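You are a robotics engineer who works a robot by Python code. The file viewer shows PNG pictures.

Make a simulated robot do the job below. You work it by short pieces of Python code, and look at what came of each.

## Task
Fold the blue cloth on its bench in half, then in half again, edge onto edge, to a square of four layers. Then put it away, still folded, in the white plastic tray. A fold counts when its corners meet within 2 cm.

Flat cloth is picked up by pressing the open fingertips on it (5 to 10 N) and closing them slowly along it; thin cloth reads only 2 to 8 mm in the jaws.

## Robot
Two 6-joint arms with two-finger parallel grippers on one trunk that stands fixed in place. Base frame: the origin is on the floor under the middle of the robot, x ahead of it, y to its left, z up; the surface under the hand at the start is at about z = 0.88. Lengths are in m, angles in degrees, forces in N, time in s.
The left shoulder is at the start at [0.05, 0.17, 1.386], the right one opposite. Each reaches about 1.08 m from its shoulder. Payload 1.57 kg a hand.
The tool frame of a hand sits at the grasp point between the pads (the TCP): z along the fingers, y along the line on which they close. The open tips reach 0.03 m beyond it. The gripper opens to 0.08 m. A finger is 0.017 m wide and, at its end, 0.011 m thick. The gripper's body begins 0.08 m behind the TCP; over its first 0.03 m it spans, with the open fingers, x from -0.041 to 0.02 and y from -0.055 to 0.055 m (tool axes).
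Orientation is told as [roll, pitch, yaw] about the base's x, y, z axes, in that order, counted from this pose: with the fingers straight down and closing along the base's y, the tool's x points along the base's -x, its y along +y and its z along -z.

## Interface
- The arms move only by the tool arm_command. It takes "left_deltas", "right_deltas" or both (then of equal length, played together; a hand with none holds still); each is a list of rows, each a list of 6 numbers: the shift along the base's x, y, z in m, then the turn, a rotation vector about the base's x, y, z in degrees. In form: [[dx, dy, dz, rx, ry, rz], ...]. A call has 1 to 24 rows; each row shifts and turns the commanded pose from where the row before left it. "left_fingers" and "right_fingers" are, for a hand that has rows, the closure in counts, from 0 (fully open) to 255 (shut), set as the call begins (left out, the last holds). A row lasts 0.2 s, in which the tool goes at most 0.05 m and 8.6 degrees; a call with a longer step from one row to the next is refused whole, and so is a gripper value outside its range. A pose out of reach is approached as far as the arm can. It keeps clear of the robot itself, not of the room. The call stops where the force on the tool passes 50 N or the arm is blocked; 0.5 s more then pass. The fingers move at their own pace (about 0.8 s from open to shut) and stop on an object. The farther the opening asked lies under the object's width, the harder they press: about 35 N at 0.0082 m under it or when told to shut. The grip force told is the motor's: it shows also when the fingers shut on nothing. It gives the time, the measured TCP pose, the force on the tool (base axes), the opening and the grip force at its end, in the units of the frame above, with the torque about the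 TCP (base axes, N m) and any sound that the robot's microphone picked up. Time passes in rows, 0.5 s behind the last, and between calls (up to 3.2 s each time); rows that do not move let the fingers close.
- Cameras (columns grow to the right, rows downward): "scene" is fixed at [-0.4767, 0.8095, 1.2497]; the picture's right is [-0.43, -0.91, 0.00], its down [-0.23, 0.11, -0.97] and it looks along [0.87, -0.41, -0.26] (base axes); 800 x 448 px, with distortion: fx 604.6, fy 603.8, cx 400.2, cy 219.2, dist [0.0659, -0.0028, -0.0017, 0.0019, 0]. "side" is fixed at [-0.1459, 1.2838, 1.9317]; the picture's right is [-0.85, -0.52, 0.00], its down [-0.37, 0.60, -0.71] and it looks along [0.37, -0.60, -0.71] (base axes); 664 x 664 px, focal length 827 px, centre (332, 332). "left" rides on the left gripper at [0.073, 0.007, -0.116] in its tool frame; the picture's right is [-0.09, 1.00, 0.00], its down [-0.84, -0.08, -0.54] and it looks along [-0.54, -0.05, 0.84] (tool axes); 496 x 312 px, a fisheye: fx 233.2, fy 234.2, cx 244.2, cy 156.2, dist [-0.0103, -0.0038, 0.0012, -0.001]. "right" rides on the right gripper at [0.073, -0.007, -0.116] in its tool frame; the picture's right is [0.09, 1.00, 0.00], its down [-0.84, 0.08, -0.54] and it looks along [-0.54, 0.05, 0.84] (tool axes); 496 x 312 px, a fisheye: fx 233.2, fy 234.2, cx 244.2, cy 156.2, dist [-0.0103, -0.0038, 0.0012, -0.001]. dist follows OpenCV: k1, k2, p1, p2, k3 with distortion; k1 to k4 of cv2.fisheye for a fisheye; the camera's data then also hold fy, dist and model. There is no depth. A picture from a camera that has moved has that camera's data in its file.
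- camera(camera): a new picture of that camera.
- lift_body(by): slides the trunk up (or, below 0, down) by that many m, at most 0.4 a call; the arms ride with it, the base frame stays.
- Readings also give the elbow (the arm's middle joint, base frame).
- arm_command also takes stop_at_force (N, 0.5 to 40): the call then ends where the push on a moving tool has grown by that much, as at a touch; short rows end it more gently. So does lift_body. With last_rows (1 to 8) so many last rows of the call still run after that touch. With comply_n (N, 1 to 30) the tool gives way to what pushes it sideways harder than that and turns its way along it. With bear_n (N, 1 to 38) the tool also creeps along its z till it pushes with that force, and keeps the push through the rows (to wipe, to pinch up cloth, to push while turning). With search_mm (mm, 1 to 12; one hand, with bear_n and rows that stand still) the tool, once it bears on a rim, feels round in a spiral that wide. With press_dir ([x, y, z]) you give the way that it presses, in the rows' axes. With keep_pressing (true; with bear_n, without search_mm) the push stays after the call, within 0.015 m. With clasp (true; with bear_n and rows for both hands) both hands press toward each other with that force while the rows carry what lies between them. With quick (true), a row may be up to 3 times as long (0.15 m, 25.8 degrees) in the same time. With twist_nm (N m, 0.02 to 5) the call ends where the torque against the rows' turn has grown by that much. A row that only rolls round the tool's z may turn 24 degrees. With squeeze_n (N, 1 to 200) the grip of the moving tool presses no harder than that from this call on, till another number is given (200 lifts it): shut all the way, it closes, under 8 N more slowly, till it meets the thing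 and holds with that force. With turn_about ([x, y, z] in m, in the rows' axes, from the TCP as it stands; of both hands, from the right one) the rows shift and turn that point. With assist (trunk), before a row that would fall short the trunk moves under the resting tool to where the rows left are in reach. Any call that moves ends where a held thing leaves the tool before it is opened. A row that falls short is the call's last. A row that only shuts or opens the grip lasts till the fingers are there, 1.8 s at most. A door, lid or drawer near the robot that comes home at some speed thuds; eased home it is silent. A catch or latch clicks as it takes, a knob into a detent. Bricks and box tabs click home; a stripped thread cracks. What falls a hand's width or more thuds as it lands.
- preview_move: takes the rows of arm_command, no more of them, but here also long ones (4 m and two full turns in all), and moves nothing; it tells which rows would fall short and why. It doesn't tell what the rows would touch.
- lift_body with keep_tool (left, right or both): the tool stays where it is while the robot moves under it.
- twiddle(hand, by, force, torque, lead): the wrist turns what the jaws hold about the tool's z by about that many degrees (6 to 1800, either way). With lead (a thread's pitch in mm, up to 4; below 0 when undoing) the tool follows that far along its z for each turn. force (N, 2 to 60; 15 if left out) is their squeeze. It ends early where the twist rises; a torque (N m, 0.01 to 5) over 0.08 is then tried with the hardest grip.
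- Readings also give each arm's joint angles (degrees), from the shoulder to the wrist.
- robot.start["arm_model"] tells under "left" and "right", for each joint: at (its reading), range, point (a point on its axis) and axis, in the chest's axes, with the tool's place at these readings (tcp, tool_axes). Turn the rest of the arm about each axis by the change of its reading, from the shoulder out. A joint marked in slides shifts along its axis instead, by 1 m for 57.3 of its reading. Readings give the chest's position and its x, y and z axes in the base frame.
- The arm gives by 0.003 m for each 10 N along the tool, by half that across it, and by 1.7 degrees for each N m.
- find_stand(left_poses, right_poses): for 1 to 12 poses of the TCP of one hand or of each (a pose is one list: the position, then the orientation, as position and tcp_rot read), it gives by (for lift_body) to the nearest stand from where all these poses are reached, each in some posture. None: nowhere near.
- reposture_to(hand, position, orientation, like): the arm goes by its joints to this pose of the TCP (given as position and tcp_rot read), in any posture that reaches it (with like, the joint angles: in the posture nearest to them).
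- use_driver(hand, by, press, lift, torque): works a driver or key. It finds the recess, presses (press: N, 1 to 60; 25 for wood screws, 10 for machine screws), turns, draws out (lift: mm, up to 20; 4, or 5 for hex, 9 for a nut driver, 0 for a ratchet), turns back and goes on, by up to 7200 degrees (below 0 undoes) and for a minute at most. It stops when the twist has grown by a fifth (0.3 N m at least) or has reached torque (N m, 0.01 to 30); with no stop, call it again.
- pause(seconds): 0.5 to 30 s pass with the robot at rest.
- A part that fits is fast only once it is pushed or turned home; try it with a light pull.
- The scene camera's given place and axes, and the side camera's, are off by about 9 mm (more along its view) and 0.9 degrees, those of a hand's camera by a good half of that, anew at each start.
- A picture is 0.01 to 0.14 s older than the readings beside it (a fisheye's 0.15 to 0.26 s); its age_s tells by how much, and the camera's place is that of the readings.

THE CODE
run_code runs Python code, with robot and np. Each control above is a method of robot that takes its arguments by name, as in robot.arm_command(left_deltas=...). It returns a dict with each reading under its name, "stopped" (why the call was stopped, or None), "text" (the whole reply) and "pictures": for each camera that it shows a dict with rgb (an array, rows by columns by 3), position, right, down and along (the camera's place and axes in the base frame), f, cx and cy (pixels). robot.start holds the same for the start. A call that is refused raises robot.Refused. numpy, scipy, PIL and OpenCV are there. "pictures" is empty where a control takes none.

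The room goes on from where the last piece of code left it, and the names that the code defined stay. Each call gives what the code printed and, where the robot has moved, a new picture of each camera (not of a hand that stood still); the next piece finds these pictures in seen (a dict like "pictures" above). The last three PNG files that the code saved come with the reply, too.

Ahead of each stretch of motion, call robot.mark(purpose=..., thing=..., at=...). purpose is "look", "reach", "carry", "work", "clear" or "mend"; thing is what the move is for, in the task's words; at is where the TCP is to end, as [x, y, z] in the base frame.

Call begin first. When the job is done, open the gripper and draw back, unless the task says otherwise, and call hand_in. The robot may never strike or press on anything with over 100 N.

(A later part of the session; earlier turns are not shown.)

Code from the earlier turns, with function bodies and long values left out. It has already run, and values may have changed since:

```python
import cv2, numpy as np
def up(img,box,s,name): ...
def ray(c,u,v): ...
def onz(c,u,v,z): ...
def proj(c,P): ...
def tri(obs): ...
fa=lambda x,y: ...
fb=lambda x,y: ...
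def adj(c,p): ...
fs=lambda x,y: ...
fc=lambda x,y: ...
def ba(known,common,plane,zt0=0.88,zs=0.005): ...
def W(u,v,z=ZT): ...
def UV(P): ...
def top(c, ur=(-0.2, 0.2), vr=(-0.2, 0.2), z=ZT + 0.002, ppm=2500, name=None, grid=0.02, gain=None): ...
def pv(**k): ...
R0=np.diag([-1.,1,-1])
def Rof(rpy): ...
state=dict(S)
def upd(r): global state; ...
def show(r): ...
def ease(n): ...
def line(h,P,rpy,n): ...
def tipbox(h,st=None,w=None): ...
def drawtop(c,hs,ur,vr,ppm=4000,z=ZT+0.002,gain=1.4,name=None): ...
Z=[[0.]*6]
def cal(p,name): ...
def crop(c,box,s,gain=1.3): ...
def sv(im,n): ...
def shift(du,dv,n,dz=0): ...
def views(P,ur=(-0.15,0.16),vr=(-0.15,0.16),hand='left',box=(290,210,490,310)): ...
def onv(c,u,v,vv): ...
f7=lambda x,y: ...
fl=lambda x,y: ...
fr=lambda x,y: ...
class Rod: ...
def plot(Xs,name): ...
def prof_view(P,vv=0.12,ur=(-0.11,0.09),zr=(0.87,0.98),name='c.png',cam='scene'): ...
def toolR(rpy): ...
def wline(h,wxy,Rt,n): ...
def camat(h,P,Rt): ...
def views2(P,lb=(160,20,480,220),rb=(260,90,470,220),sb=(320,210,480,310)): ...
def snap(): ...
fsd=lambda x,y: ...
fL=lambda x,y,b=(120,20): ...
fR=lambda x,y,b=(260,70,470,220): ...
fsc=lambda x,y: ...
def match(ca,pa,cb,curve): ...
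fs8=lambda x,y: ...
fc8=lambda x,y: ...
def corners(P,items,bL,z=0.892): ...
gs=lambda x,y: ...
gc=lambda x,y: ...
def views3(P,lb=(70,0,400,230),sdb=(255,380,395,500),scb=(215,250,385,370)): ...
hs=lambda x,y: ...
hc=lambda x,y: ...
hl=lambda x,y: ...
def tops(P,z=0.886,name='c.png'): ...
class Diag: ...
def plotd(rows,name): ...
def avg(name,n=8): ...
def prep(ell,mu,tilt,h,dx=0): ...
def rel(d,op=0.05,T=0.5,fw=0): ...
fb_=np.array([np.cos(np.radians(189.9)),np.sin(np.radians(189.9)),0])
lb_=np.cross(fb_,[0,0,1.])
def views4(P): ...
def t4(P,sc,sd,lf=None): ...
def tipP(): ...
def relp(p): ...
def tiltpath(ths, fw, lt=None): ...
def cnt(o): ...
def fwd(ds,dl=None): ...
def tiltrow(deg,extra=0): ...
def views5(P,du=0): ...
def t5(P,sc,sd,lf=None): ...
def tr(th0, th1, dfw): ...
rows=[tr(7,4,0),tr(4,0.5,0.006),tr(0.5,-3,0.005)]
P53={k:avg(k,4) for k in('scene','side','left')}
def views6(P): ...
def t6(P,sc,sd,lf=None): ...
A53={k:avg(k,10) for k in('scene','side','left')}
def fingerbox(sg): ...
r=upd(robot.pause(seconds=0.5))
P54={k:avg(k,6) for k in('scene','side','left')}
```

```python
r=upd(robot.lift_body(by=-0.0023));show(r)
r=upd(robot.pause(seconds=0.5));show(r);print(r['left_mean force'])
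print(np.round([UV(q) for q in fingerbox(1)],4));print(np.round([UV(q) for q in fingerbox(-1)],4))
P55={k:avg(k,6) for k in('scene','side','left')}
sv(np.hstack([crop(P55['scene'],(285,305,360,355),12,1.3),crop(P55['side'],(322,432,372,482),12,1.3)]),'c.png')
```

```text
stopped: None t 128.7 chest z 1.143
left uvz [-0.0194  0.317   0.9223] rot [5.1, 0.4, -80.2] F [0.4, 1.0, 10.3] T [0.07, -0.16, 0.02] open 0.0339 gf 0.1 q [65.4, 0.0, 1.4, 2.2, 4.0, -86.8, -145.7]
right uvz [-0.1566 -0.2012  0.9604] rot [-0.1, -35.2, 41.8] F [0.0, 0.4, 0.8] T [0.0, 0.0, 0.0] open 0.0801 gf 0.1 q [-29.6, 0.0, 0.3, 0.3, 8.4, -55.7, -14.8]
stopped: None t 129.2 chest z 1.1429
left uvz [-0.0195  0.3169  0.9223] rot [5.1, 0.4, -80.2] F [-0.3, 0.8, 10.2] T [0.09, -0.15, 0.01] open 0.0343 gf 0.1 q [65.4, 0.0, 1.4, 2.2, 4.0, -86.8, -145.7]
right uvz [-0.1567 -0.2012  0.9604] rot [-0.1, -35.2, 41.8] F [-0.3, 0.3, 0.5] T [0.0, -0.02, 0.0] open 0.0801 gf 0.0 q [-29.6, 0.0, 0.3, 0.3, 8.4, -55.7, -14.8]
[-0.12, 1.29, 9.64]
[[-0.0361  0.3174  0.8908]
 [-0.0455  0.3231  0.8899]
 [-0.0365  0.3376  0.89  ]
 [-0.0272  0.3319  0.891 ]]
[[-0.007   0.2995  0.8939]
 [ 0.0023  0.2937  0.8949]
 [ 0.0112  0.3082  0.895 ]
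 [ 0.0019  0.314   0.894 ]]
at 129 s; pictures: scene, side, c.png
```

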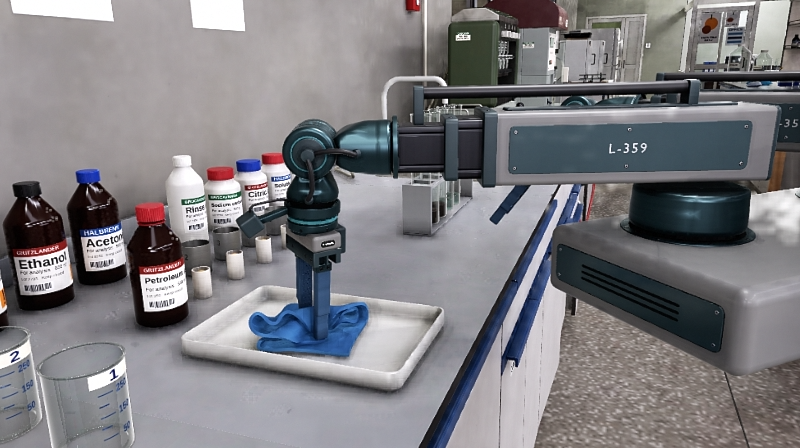

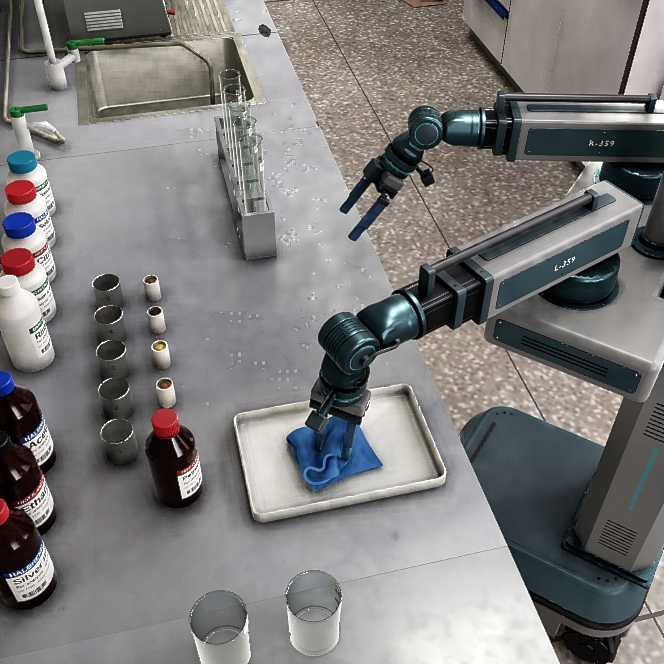

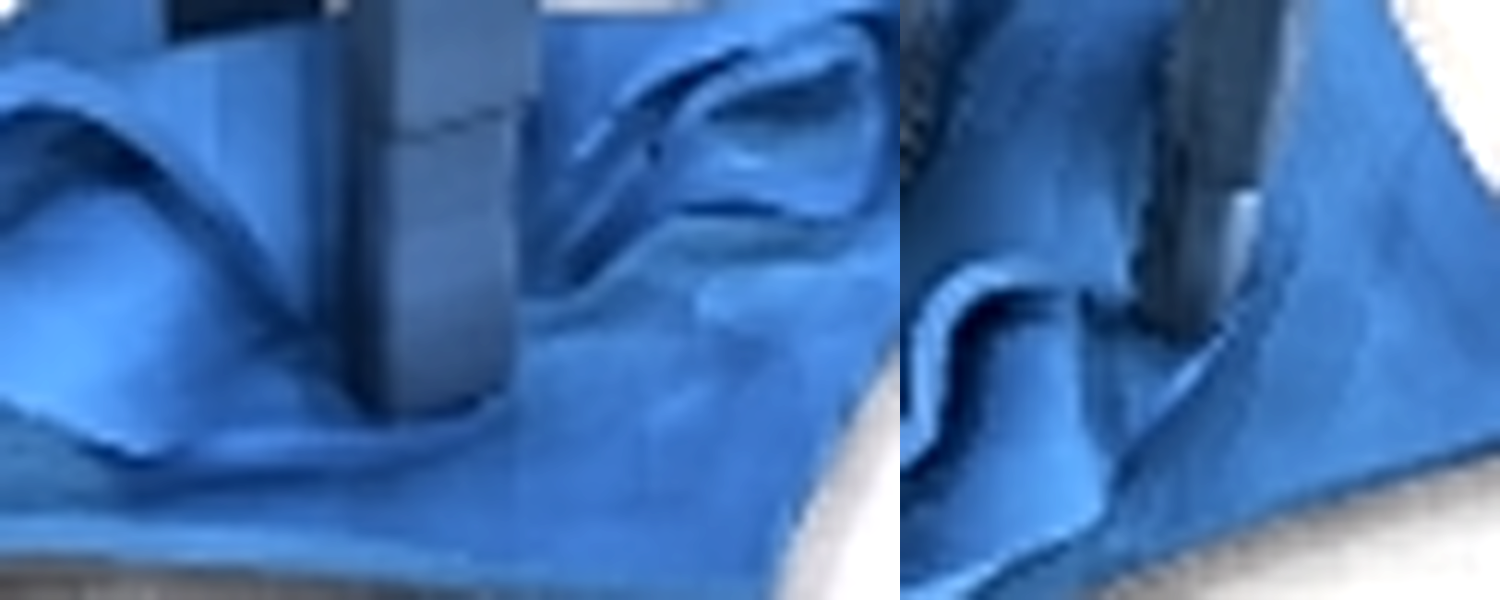

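```python
r=upd(robot.arm_command(left_deltas=fwd([0.008,0.008,0.002],[-0.002,-0.002,0])+Z*3,left_fingers=cnt(0.055)));show(r);print(r.get('left_mean force'))
print(np.round([UV(q) for q in fingerbox(1)],4));print(np.round([UV(q) for q in fingerbox(-1)],4))
P56={k:avg(k,6) for k in('scene','side','left')};views6(P56);tops(P56,0.888)
```

```text
stopped: None t 130.5 chest z 1.1429
left uvz [-0.0367  0.3228  0.9216] rot [5.4, 0.3, -80.1] F [1.7, 0.0, 6.0] T [0.06, -0.16, -0.02] open 0.055 gf 0.1 q [67.0, 0.0, 1.0, 1.8, 4.4, -86.8, -147.3]
right uvz [-0.1564 -0.2013  0.9602] rot [-0.1, -35.2, 41.8] F [0.3, 0.4, -0.1] T [0.01, -0.01, 0.0] open 0.0801 gf 0.0 q [-29.6, 0.0, 0.3, 0.3, 8.4, -55.7, -14.8]
[1.7, 0.55, 6.01]
[[-0.062   0.3286  0.8891]
 [-0.0713  0.3343  0.8881]
 [-0.0624  0.3488  0.8882]
 [-0.0531  0.343   0.8892]]
[[-0.0153  0.2999  0.8943]
 [-0.006   0.2942  0.8953]
 [ 0.0029  0.3087  0.8954]
 [-0.0064  0.3144  0.8944]]
at 131 s; pictures: scene, left, side, b.png, a.png, c.png
```

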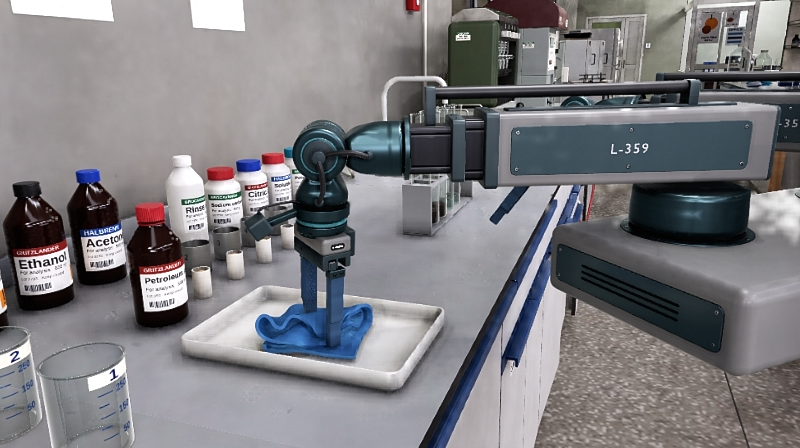

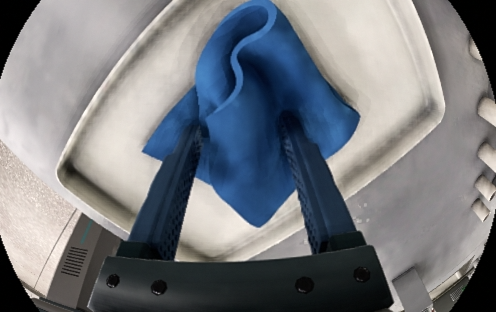

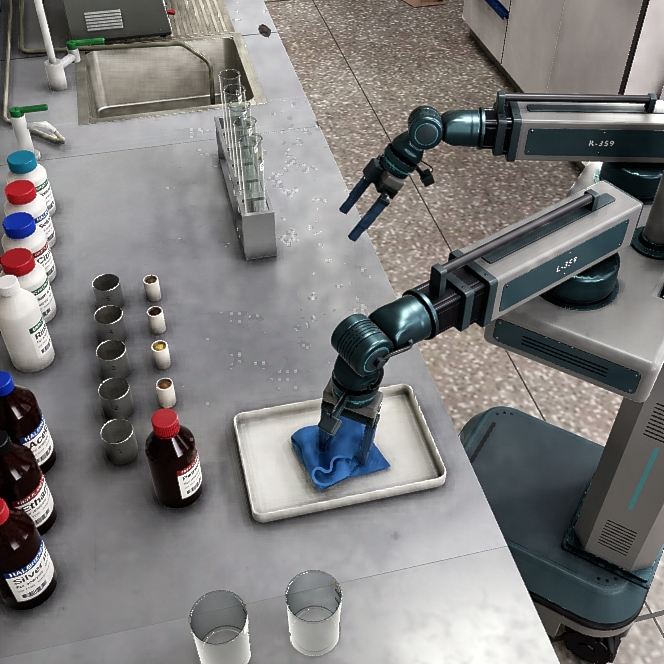

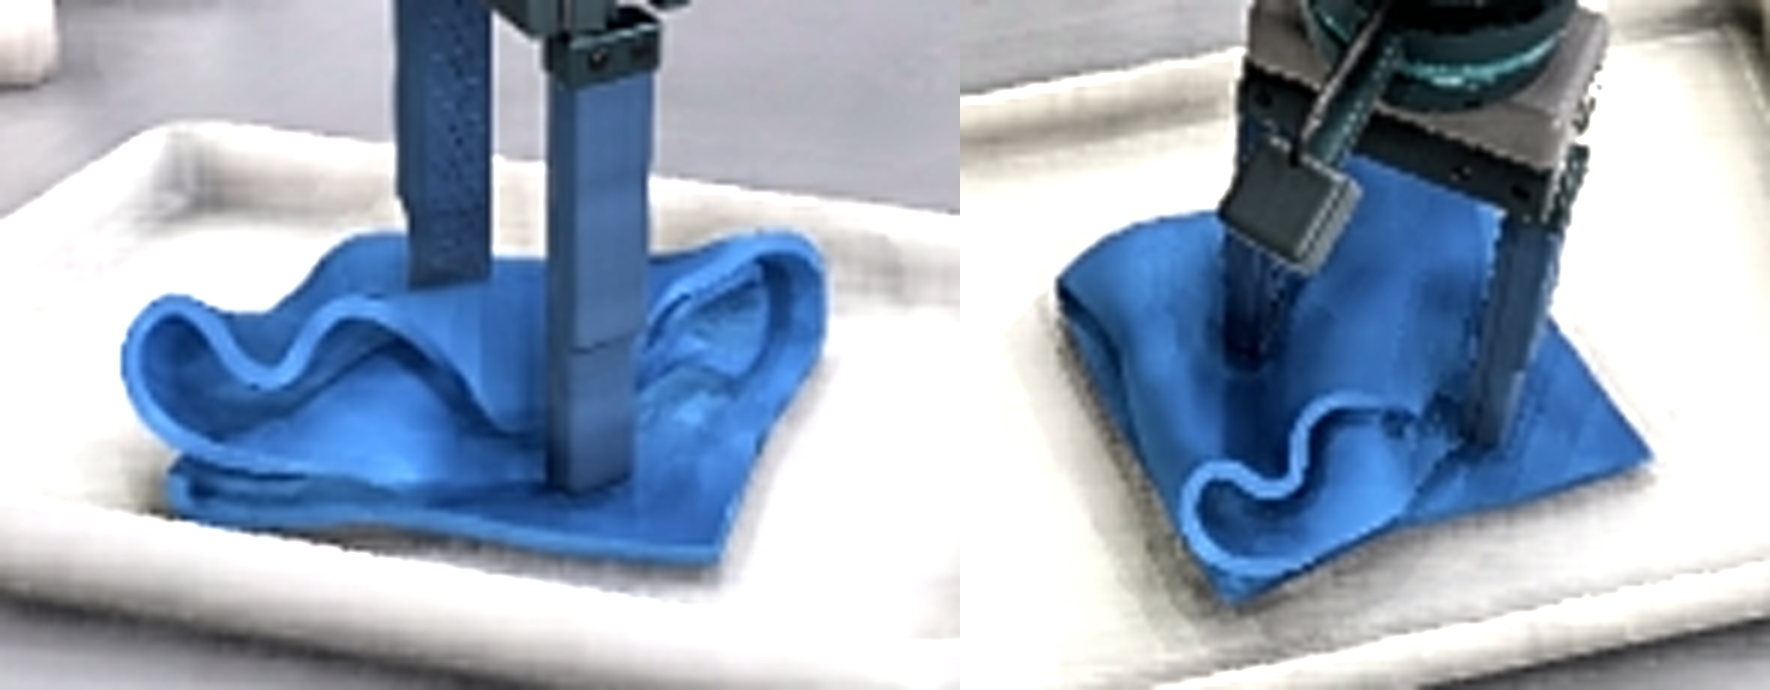

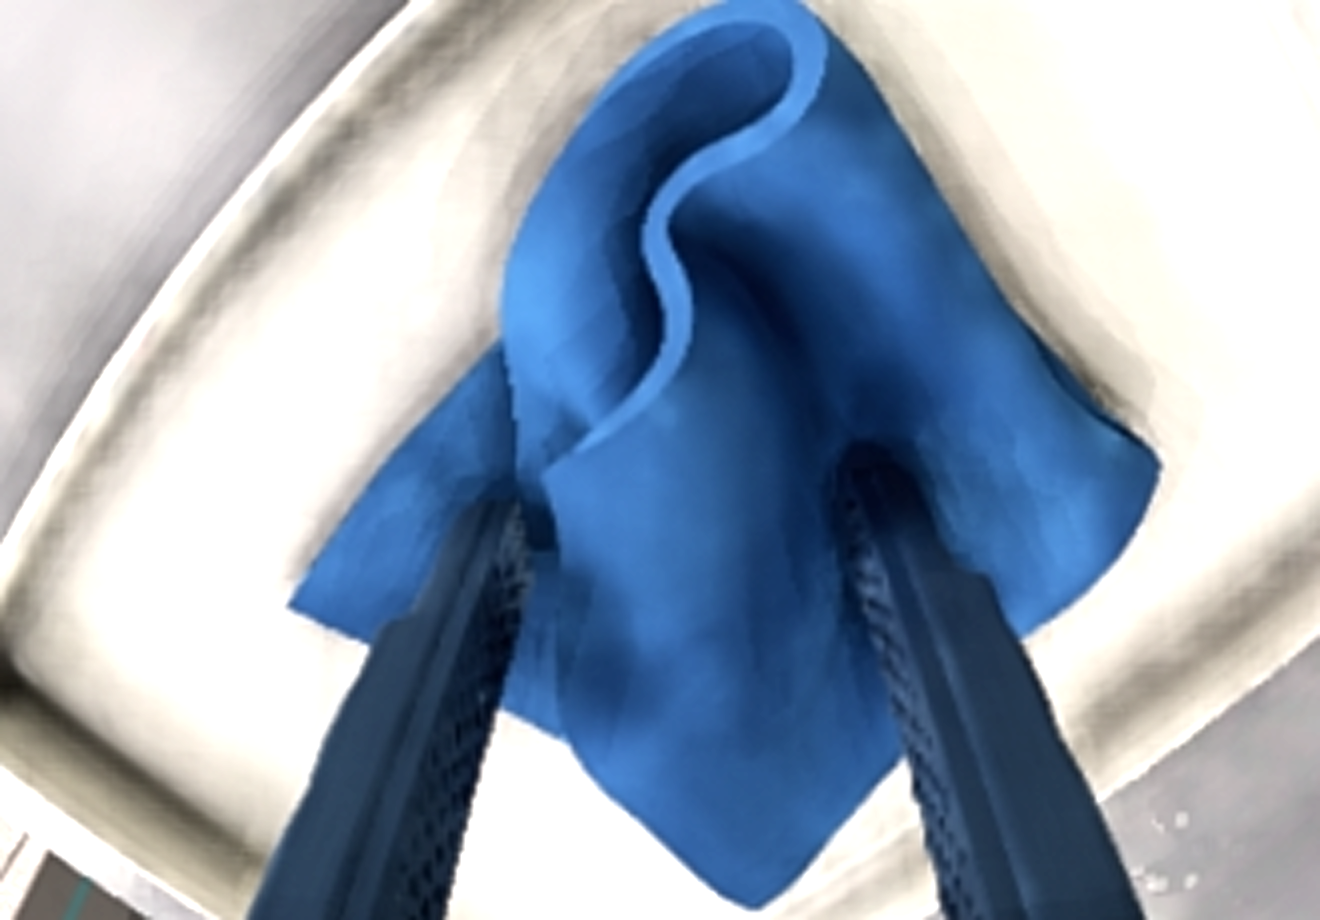

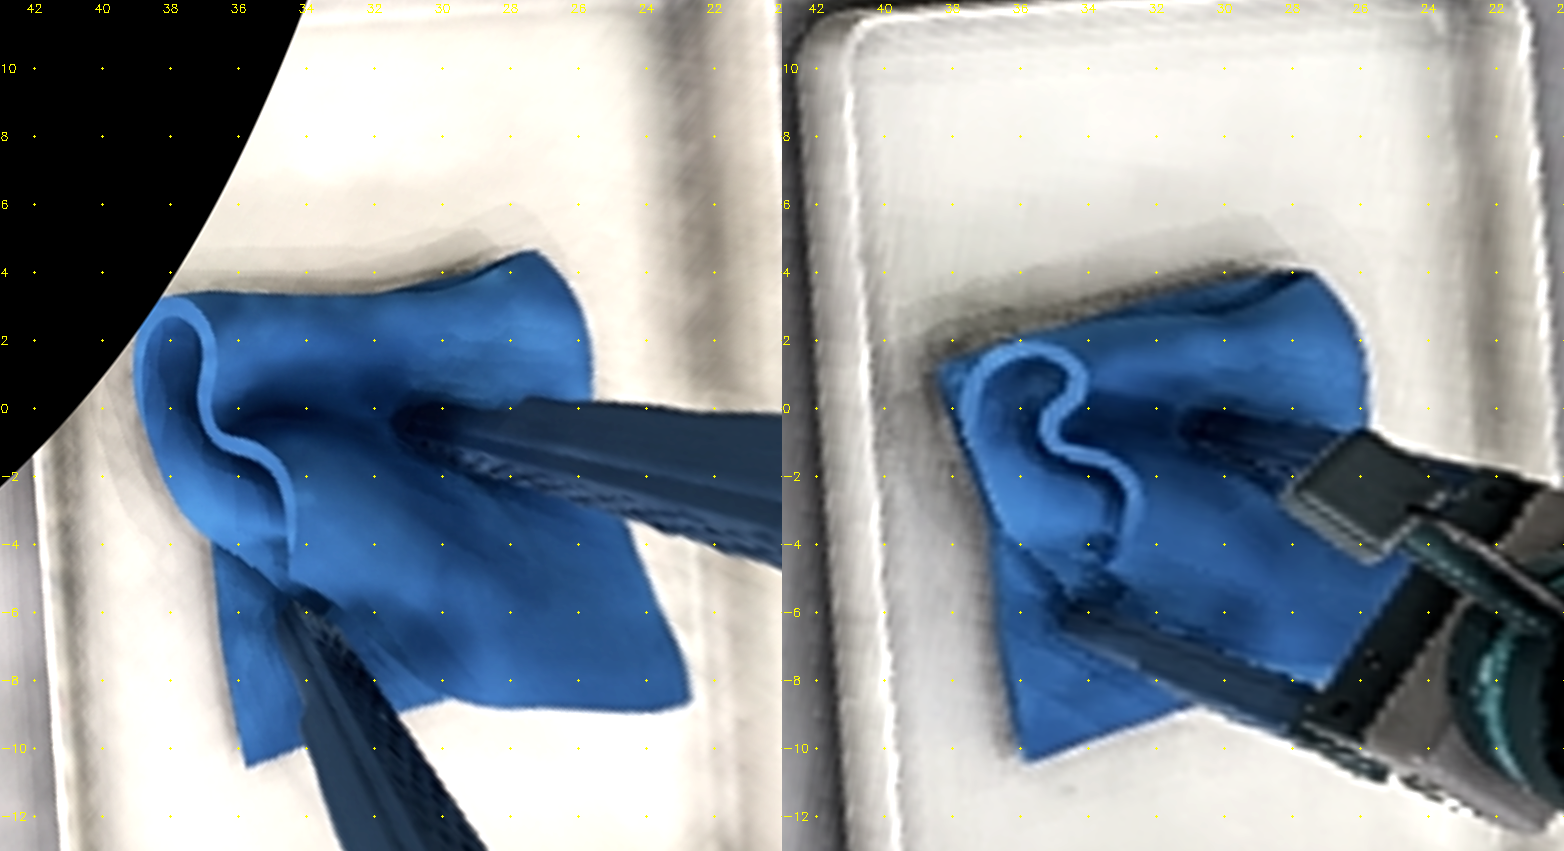

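```python
A56={k:avg(k,12) for k in('scene','side','left')}
sv(crop(A56['scene'],(270,298,378,362),14,1.3),'a.png')
sv(crop(A56['side'],(305,428,395,492),16,1.3),'b.png')
sv(crop(A56['left'],(150,70,280,200),9,2.0),'c.png')
```

```text
at 131 s; pictures: a.png, b.png, c.png
```

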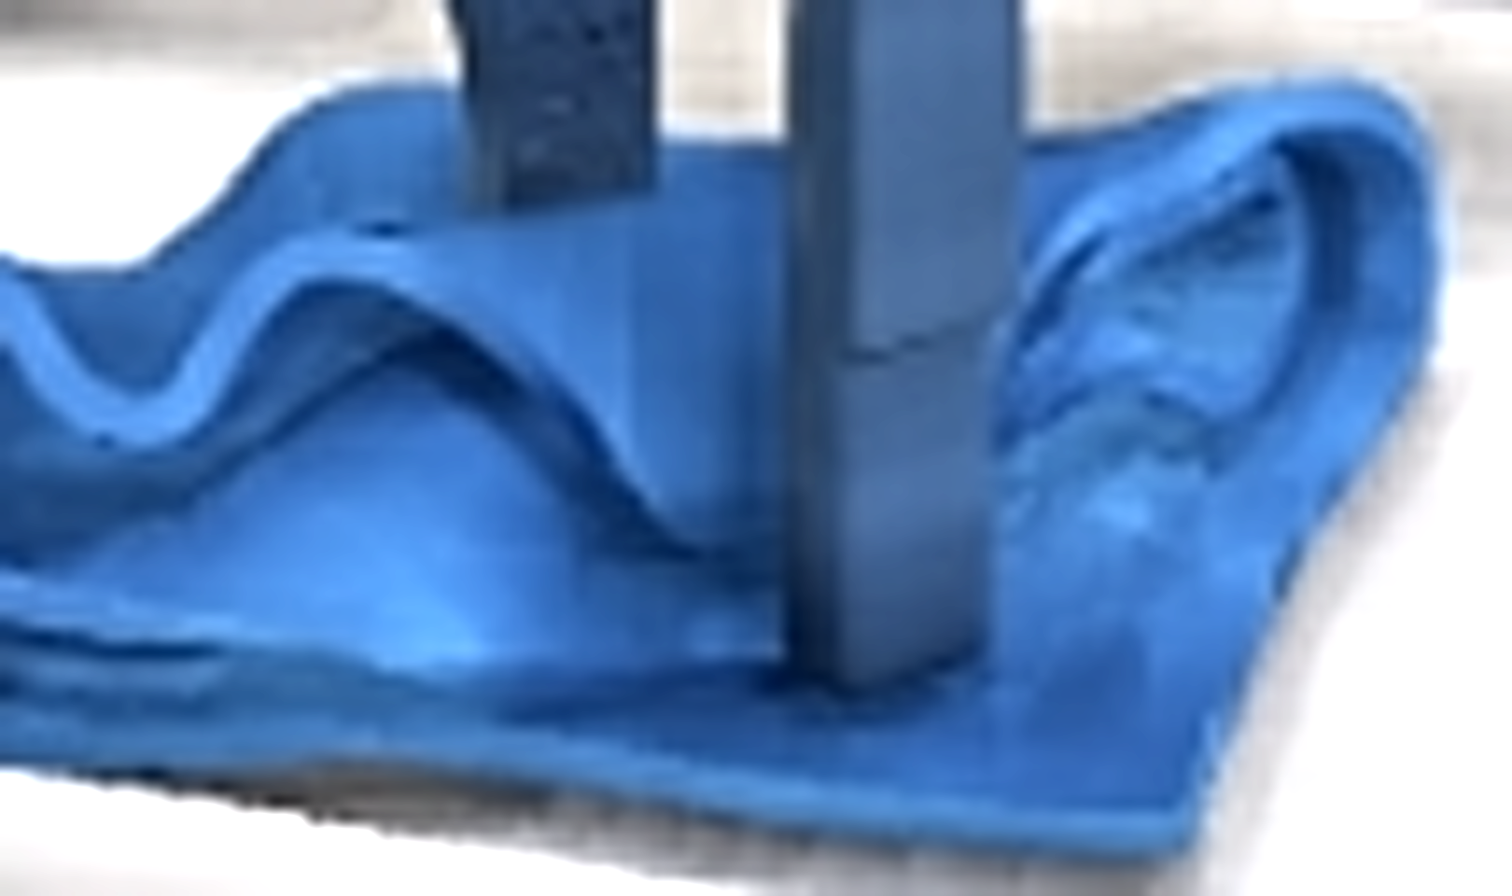

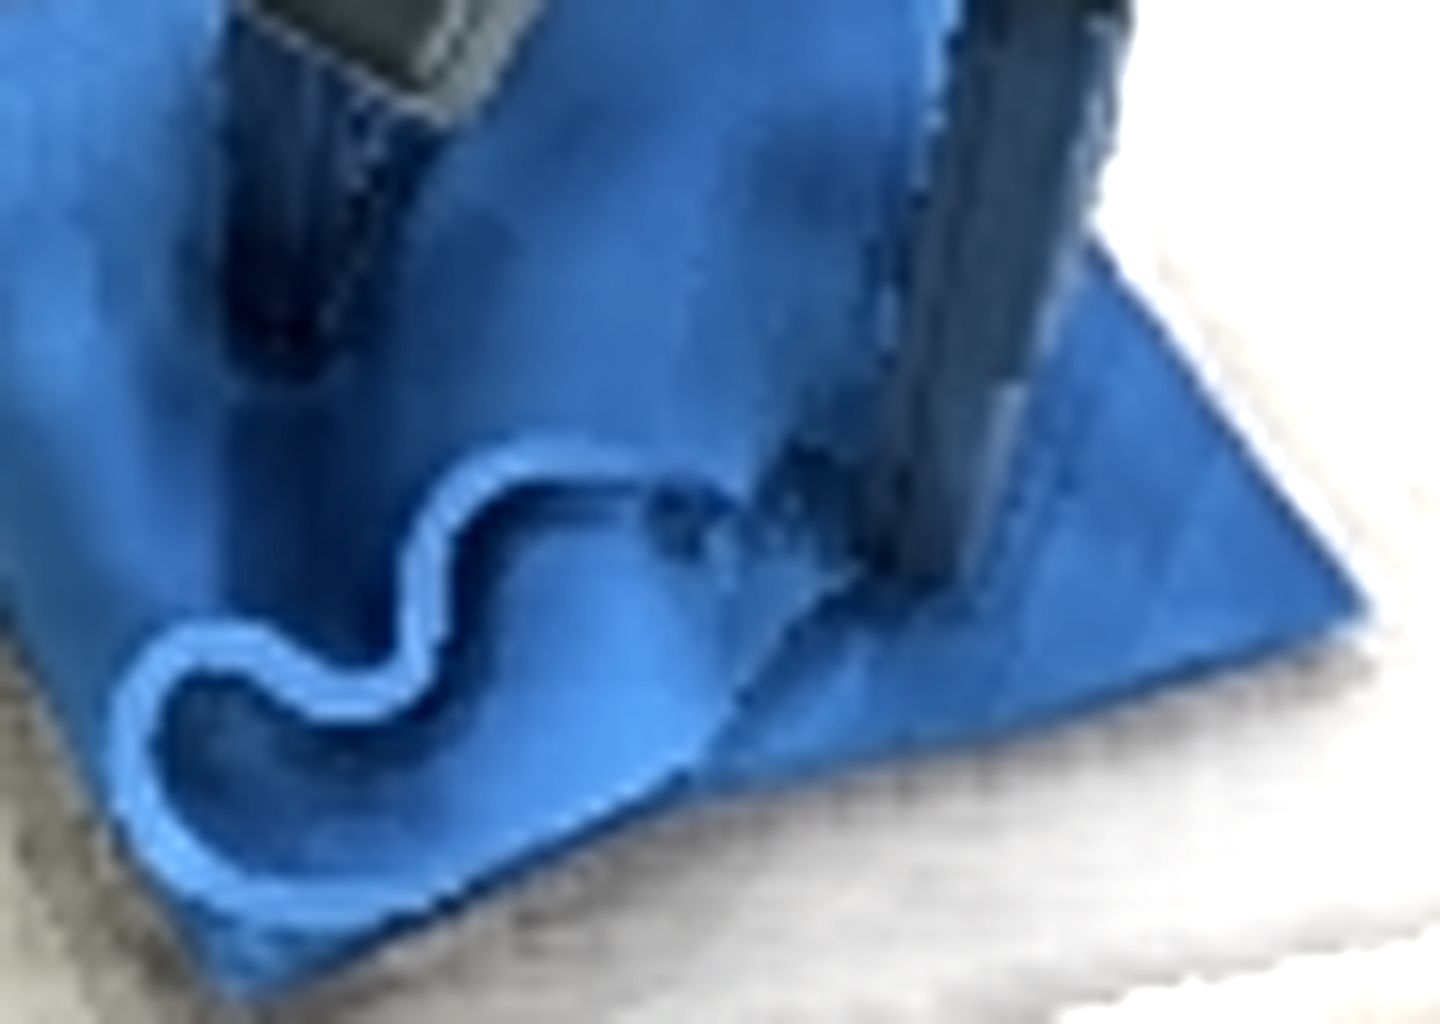

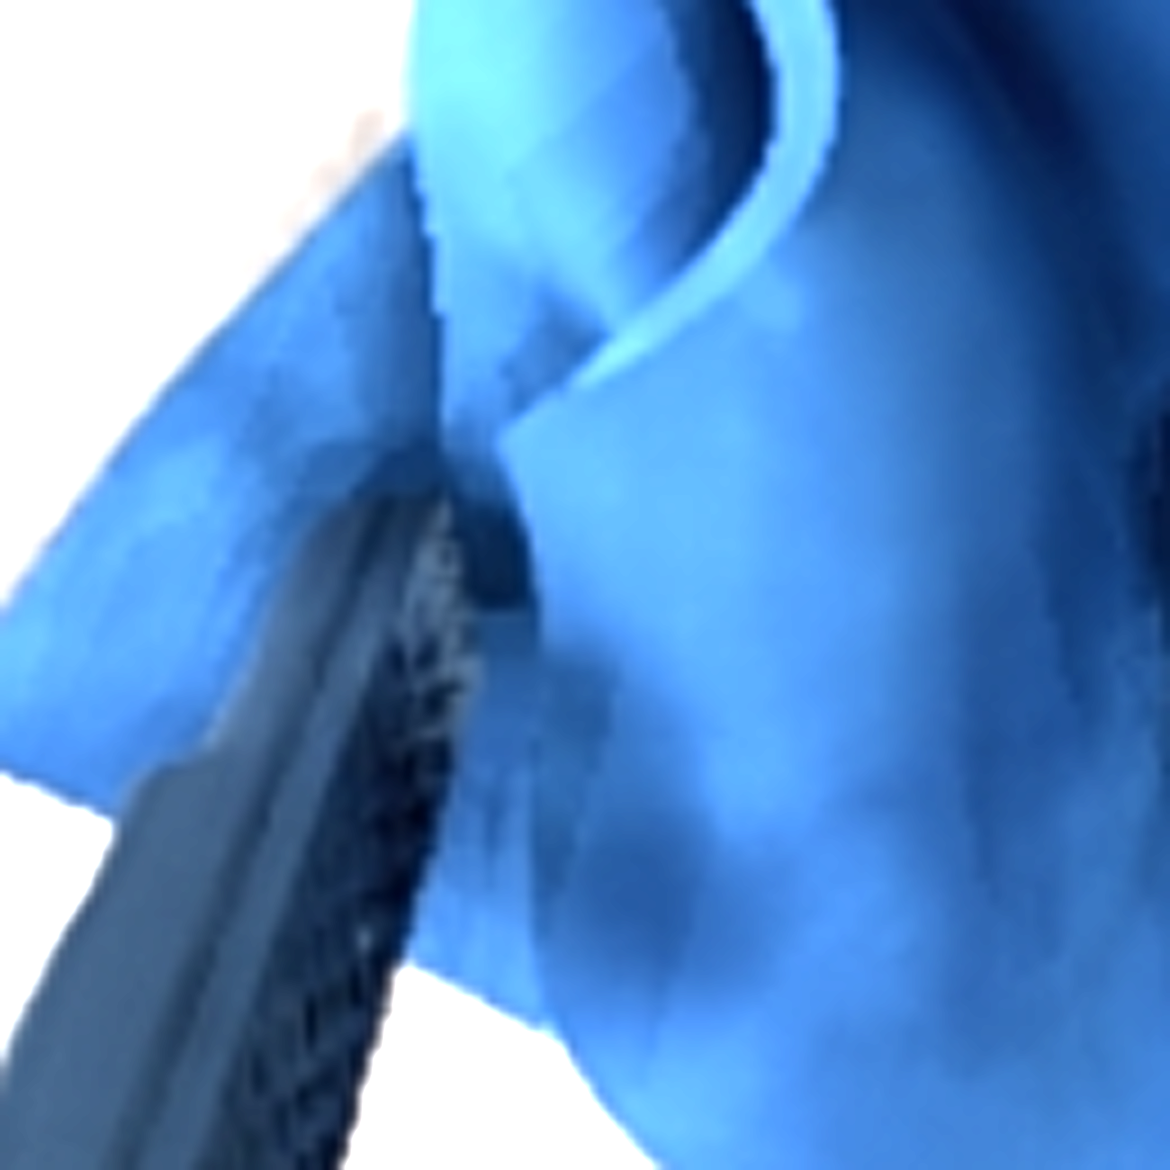

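```python
robot.mark(purpose="mend",thing="blue cloth",at=[float(x) for x in np.array(state['left_position'])+[0,0,0.055]])
r=upd(robot.lift_body(by=0.055));show(r)
P57={k:avg(k,8) for k in('scene','side','left')};views6(P57);tops(P57,0.89)
```

```text
stopped: None t 132.3 chest z 1.1961
left uvz [-0.0372  0.3241  0.9779] rot [5.1, 0.3, -80.2] F [-0.1, -0.1, -0.9] T [0.0, -0.05, 0.01] open 0.055 gf 0.1 q [67.0, 0.0, 1.0, 1.8, 4.1, -86.9, -147.3]
right uvz [-0.1575 -0.1998  1.0163] rot [-0.1, -35.2, 41.8] F [0.4, -0.8, 0.5] T [-0.03, 0.02, 0.01] open 0.0801 gf 0.1 q [-29.5, 0.0, 0.3, 0.3, 8.4, -55.6, -14.8]
at 132 s; pictures: scene, right, left, side, b.png, a.png, c.png
```

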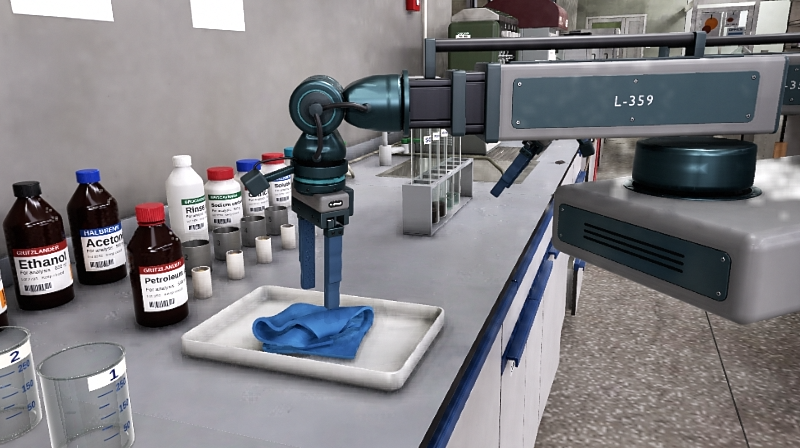

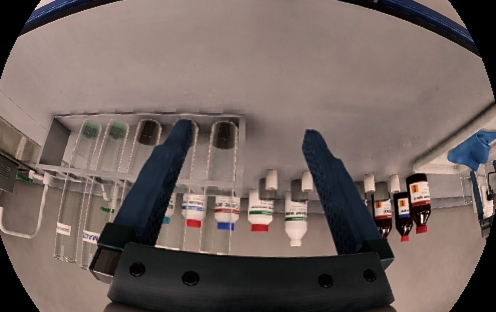

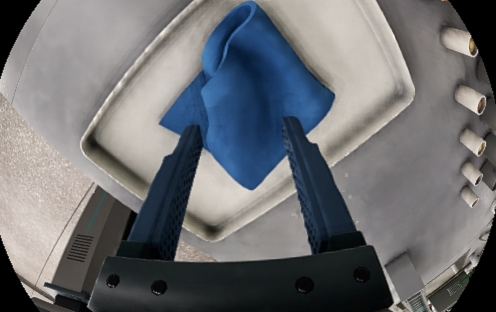

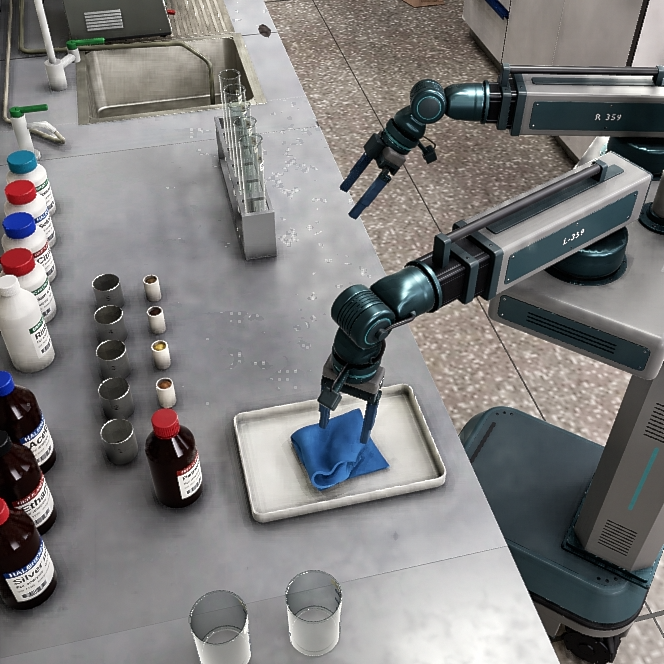

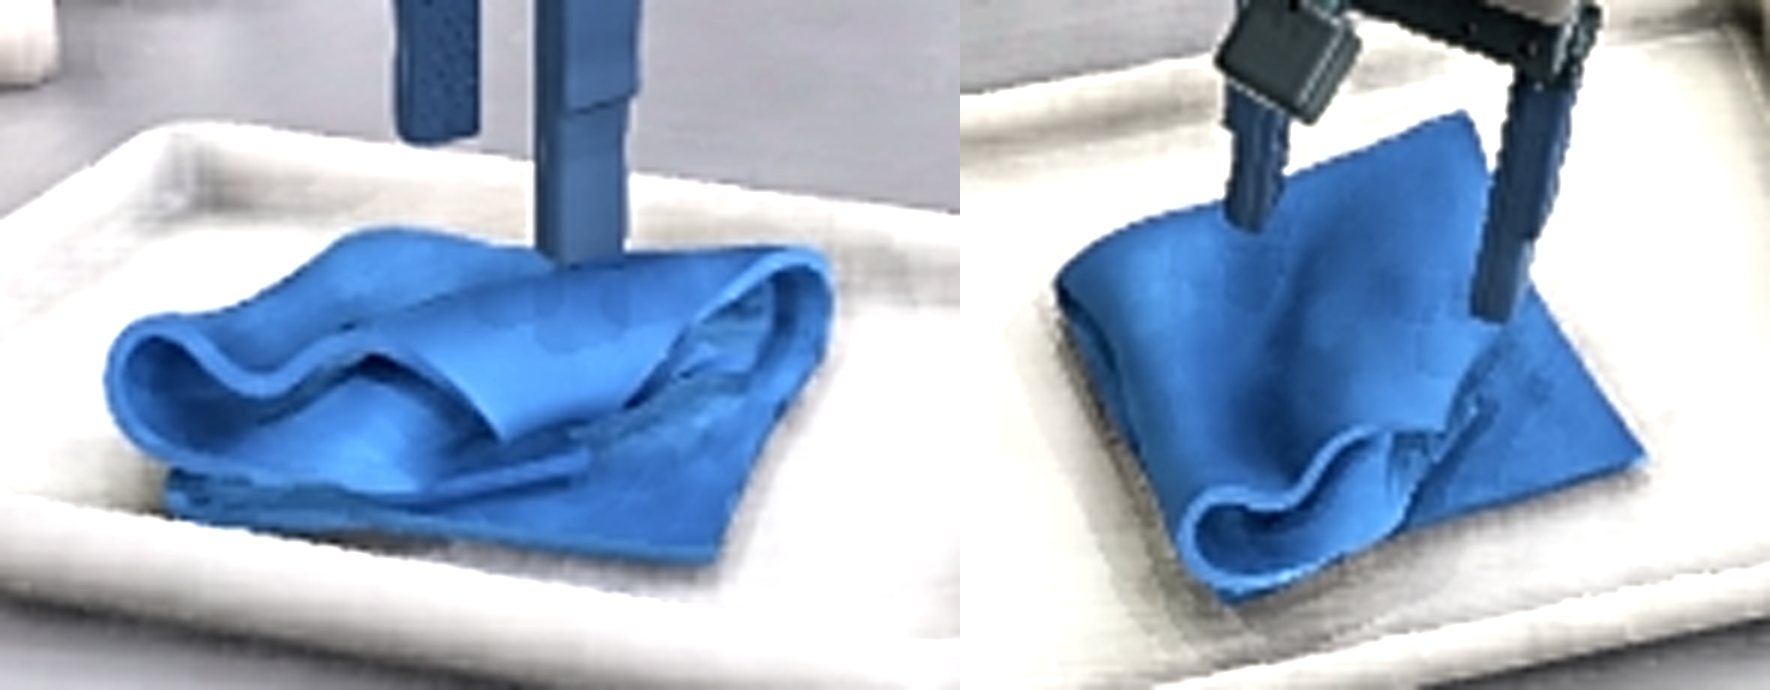

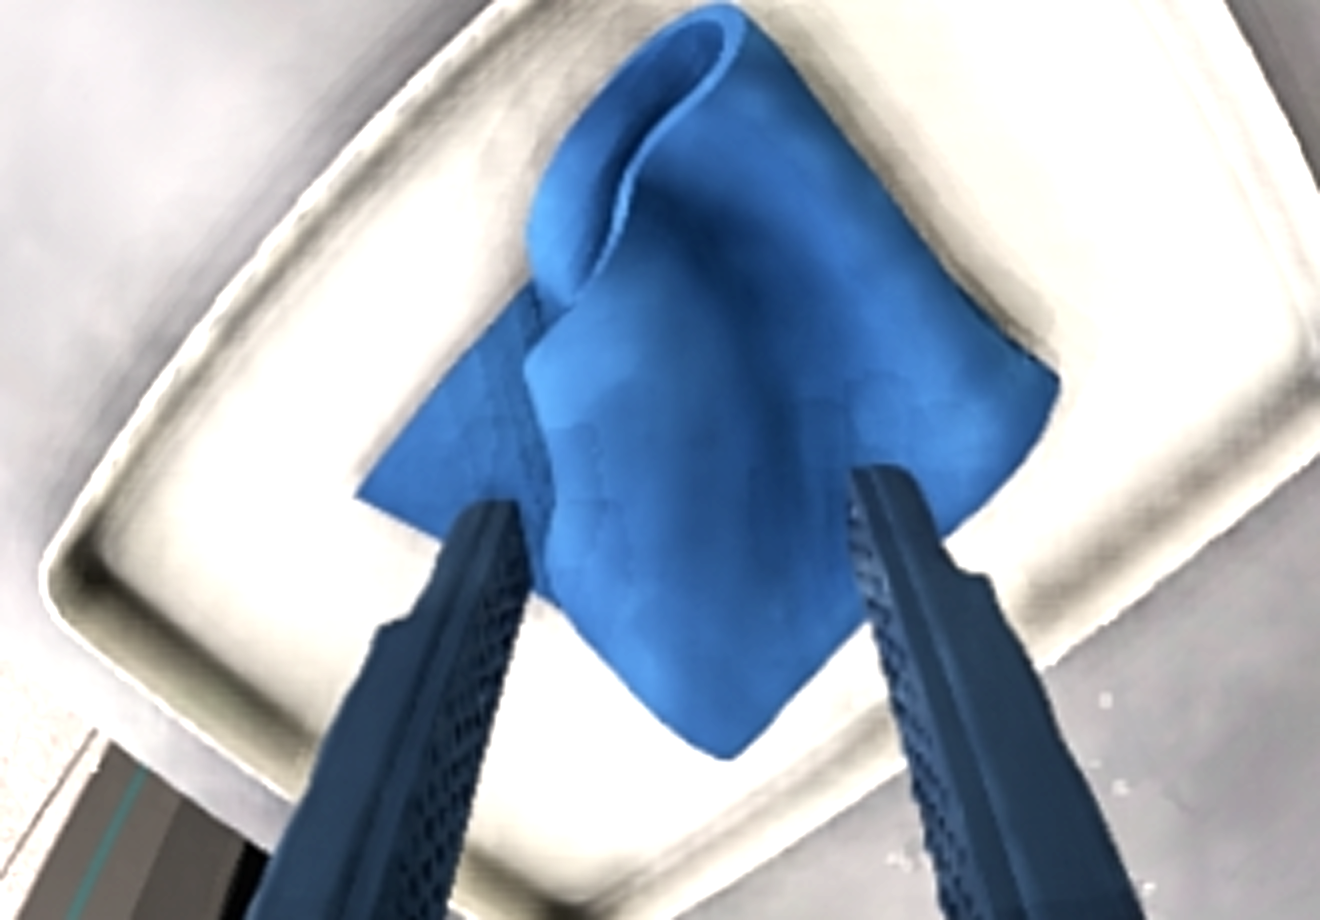

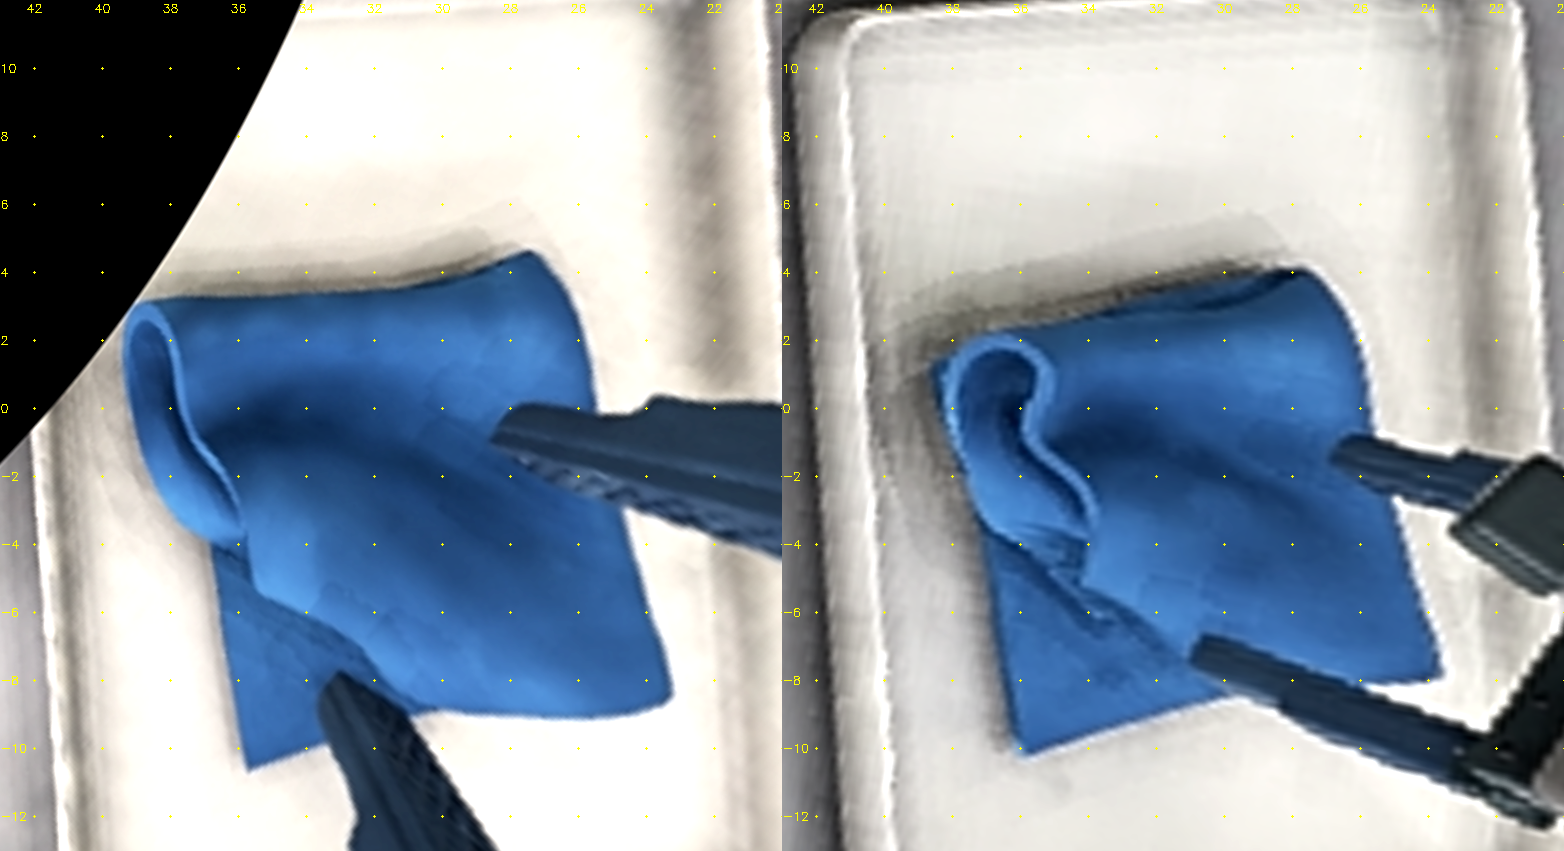

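```python
for nm,sc,sd,lf in [('apex',None,(1057,282),(1060,378)),('c1',(715,557),(1648,457),(355,495)),('L3tip',(585,458),(1485,400),None),('2nd fold front',(833,280),(1468,115),(728,760))]:
    p,e=t6(P57,sc,sd,lf);print(nm,UV(p),e)
sv(np.hstack([crop(P57['side'],(283,410,343,470),14,1.3),crop(P57['left'],(270,50,350,140),9,1.8)[:840]]) if False else crop(P57['side'],(283,410,343,475),16,1.3),'a.png')
sv(crop(P57['left'],(250,40,350,150),10,1.8),'b.png')
sv(crop(seen['right'],(425,110,496,190),12,1.5),'c.png')
```

```text
apex [0.0421 0.2827 0.9009] [0.0032, 0.0032]
c1 [-0.1049  0.3577  0.8875] [0.0012, 0.0014, 0.0026]
L3tip [-0.0637  0.3393  0.8938] [0.0011, 0.0011]
2nd fold front [-0.0786  0.2448  0.9001] [0.0024, 0.002, 0.0043]
at 132 s; pictures: a.png, b.png, c.png
```

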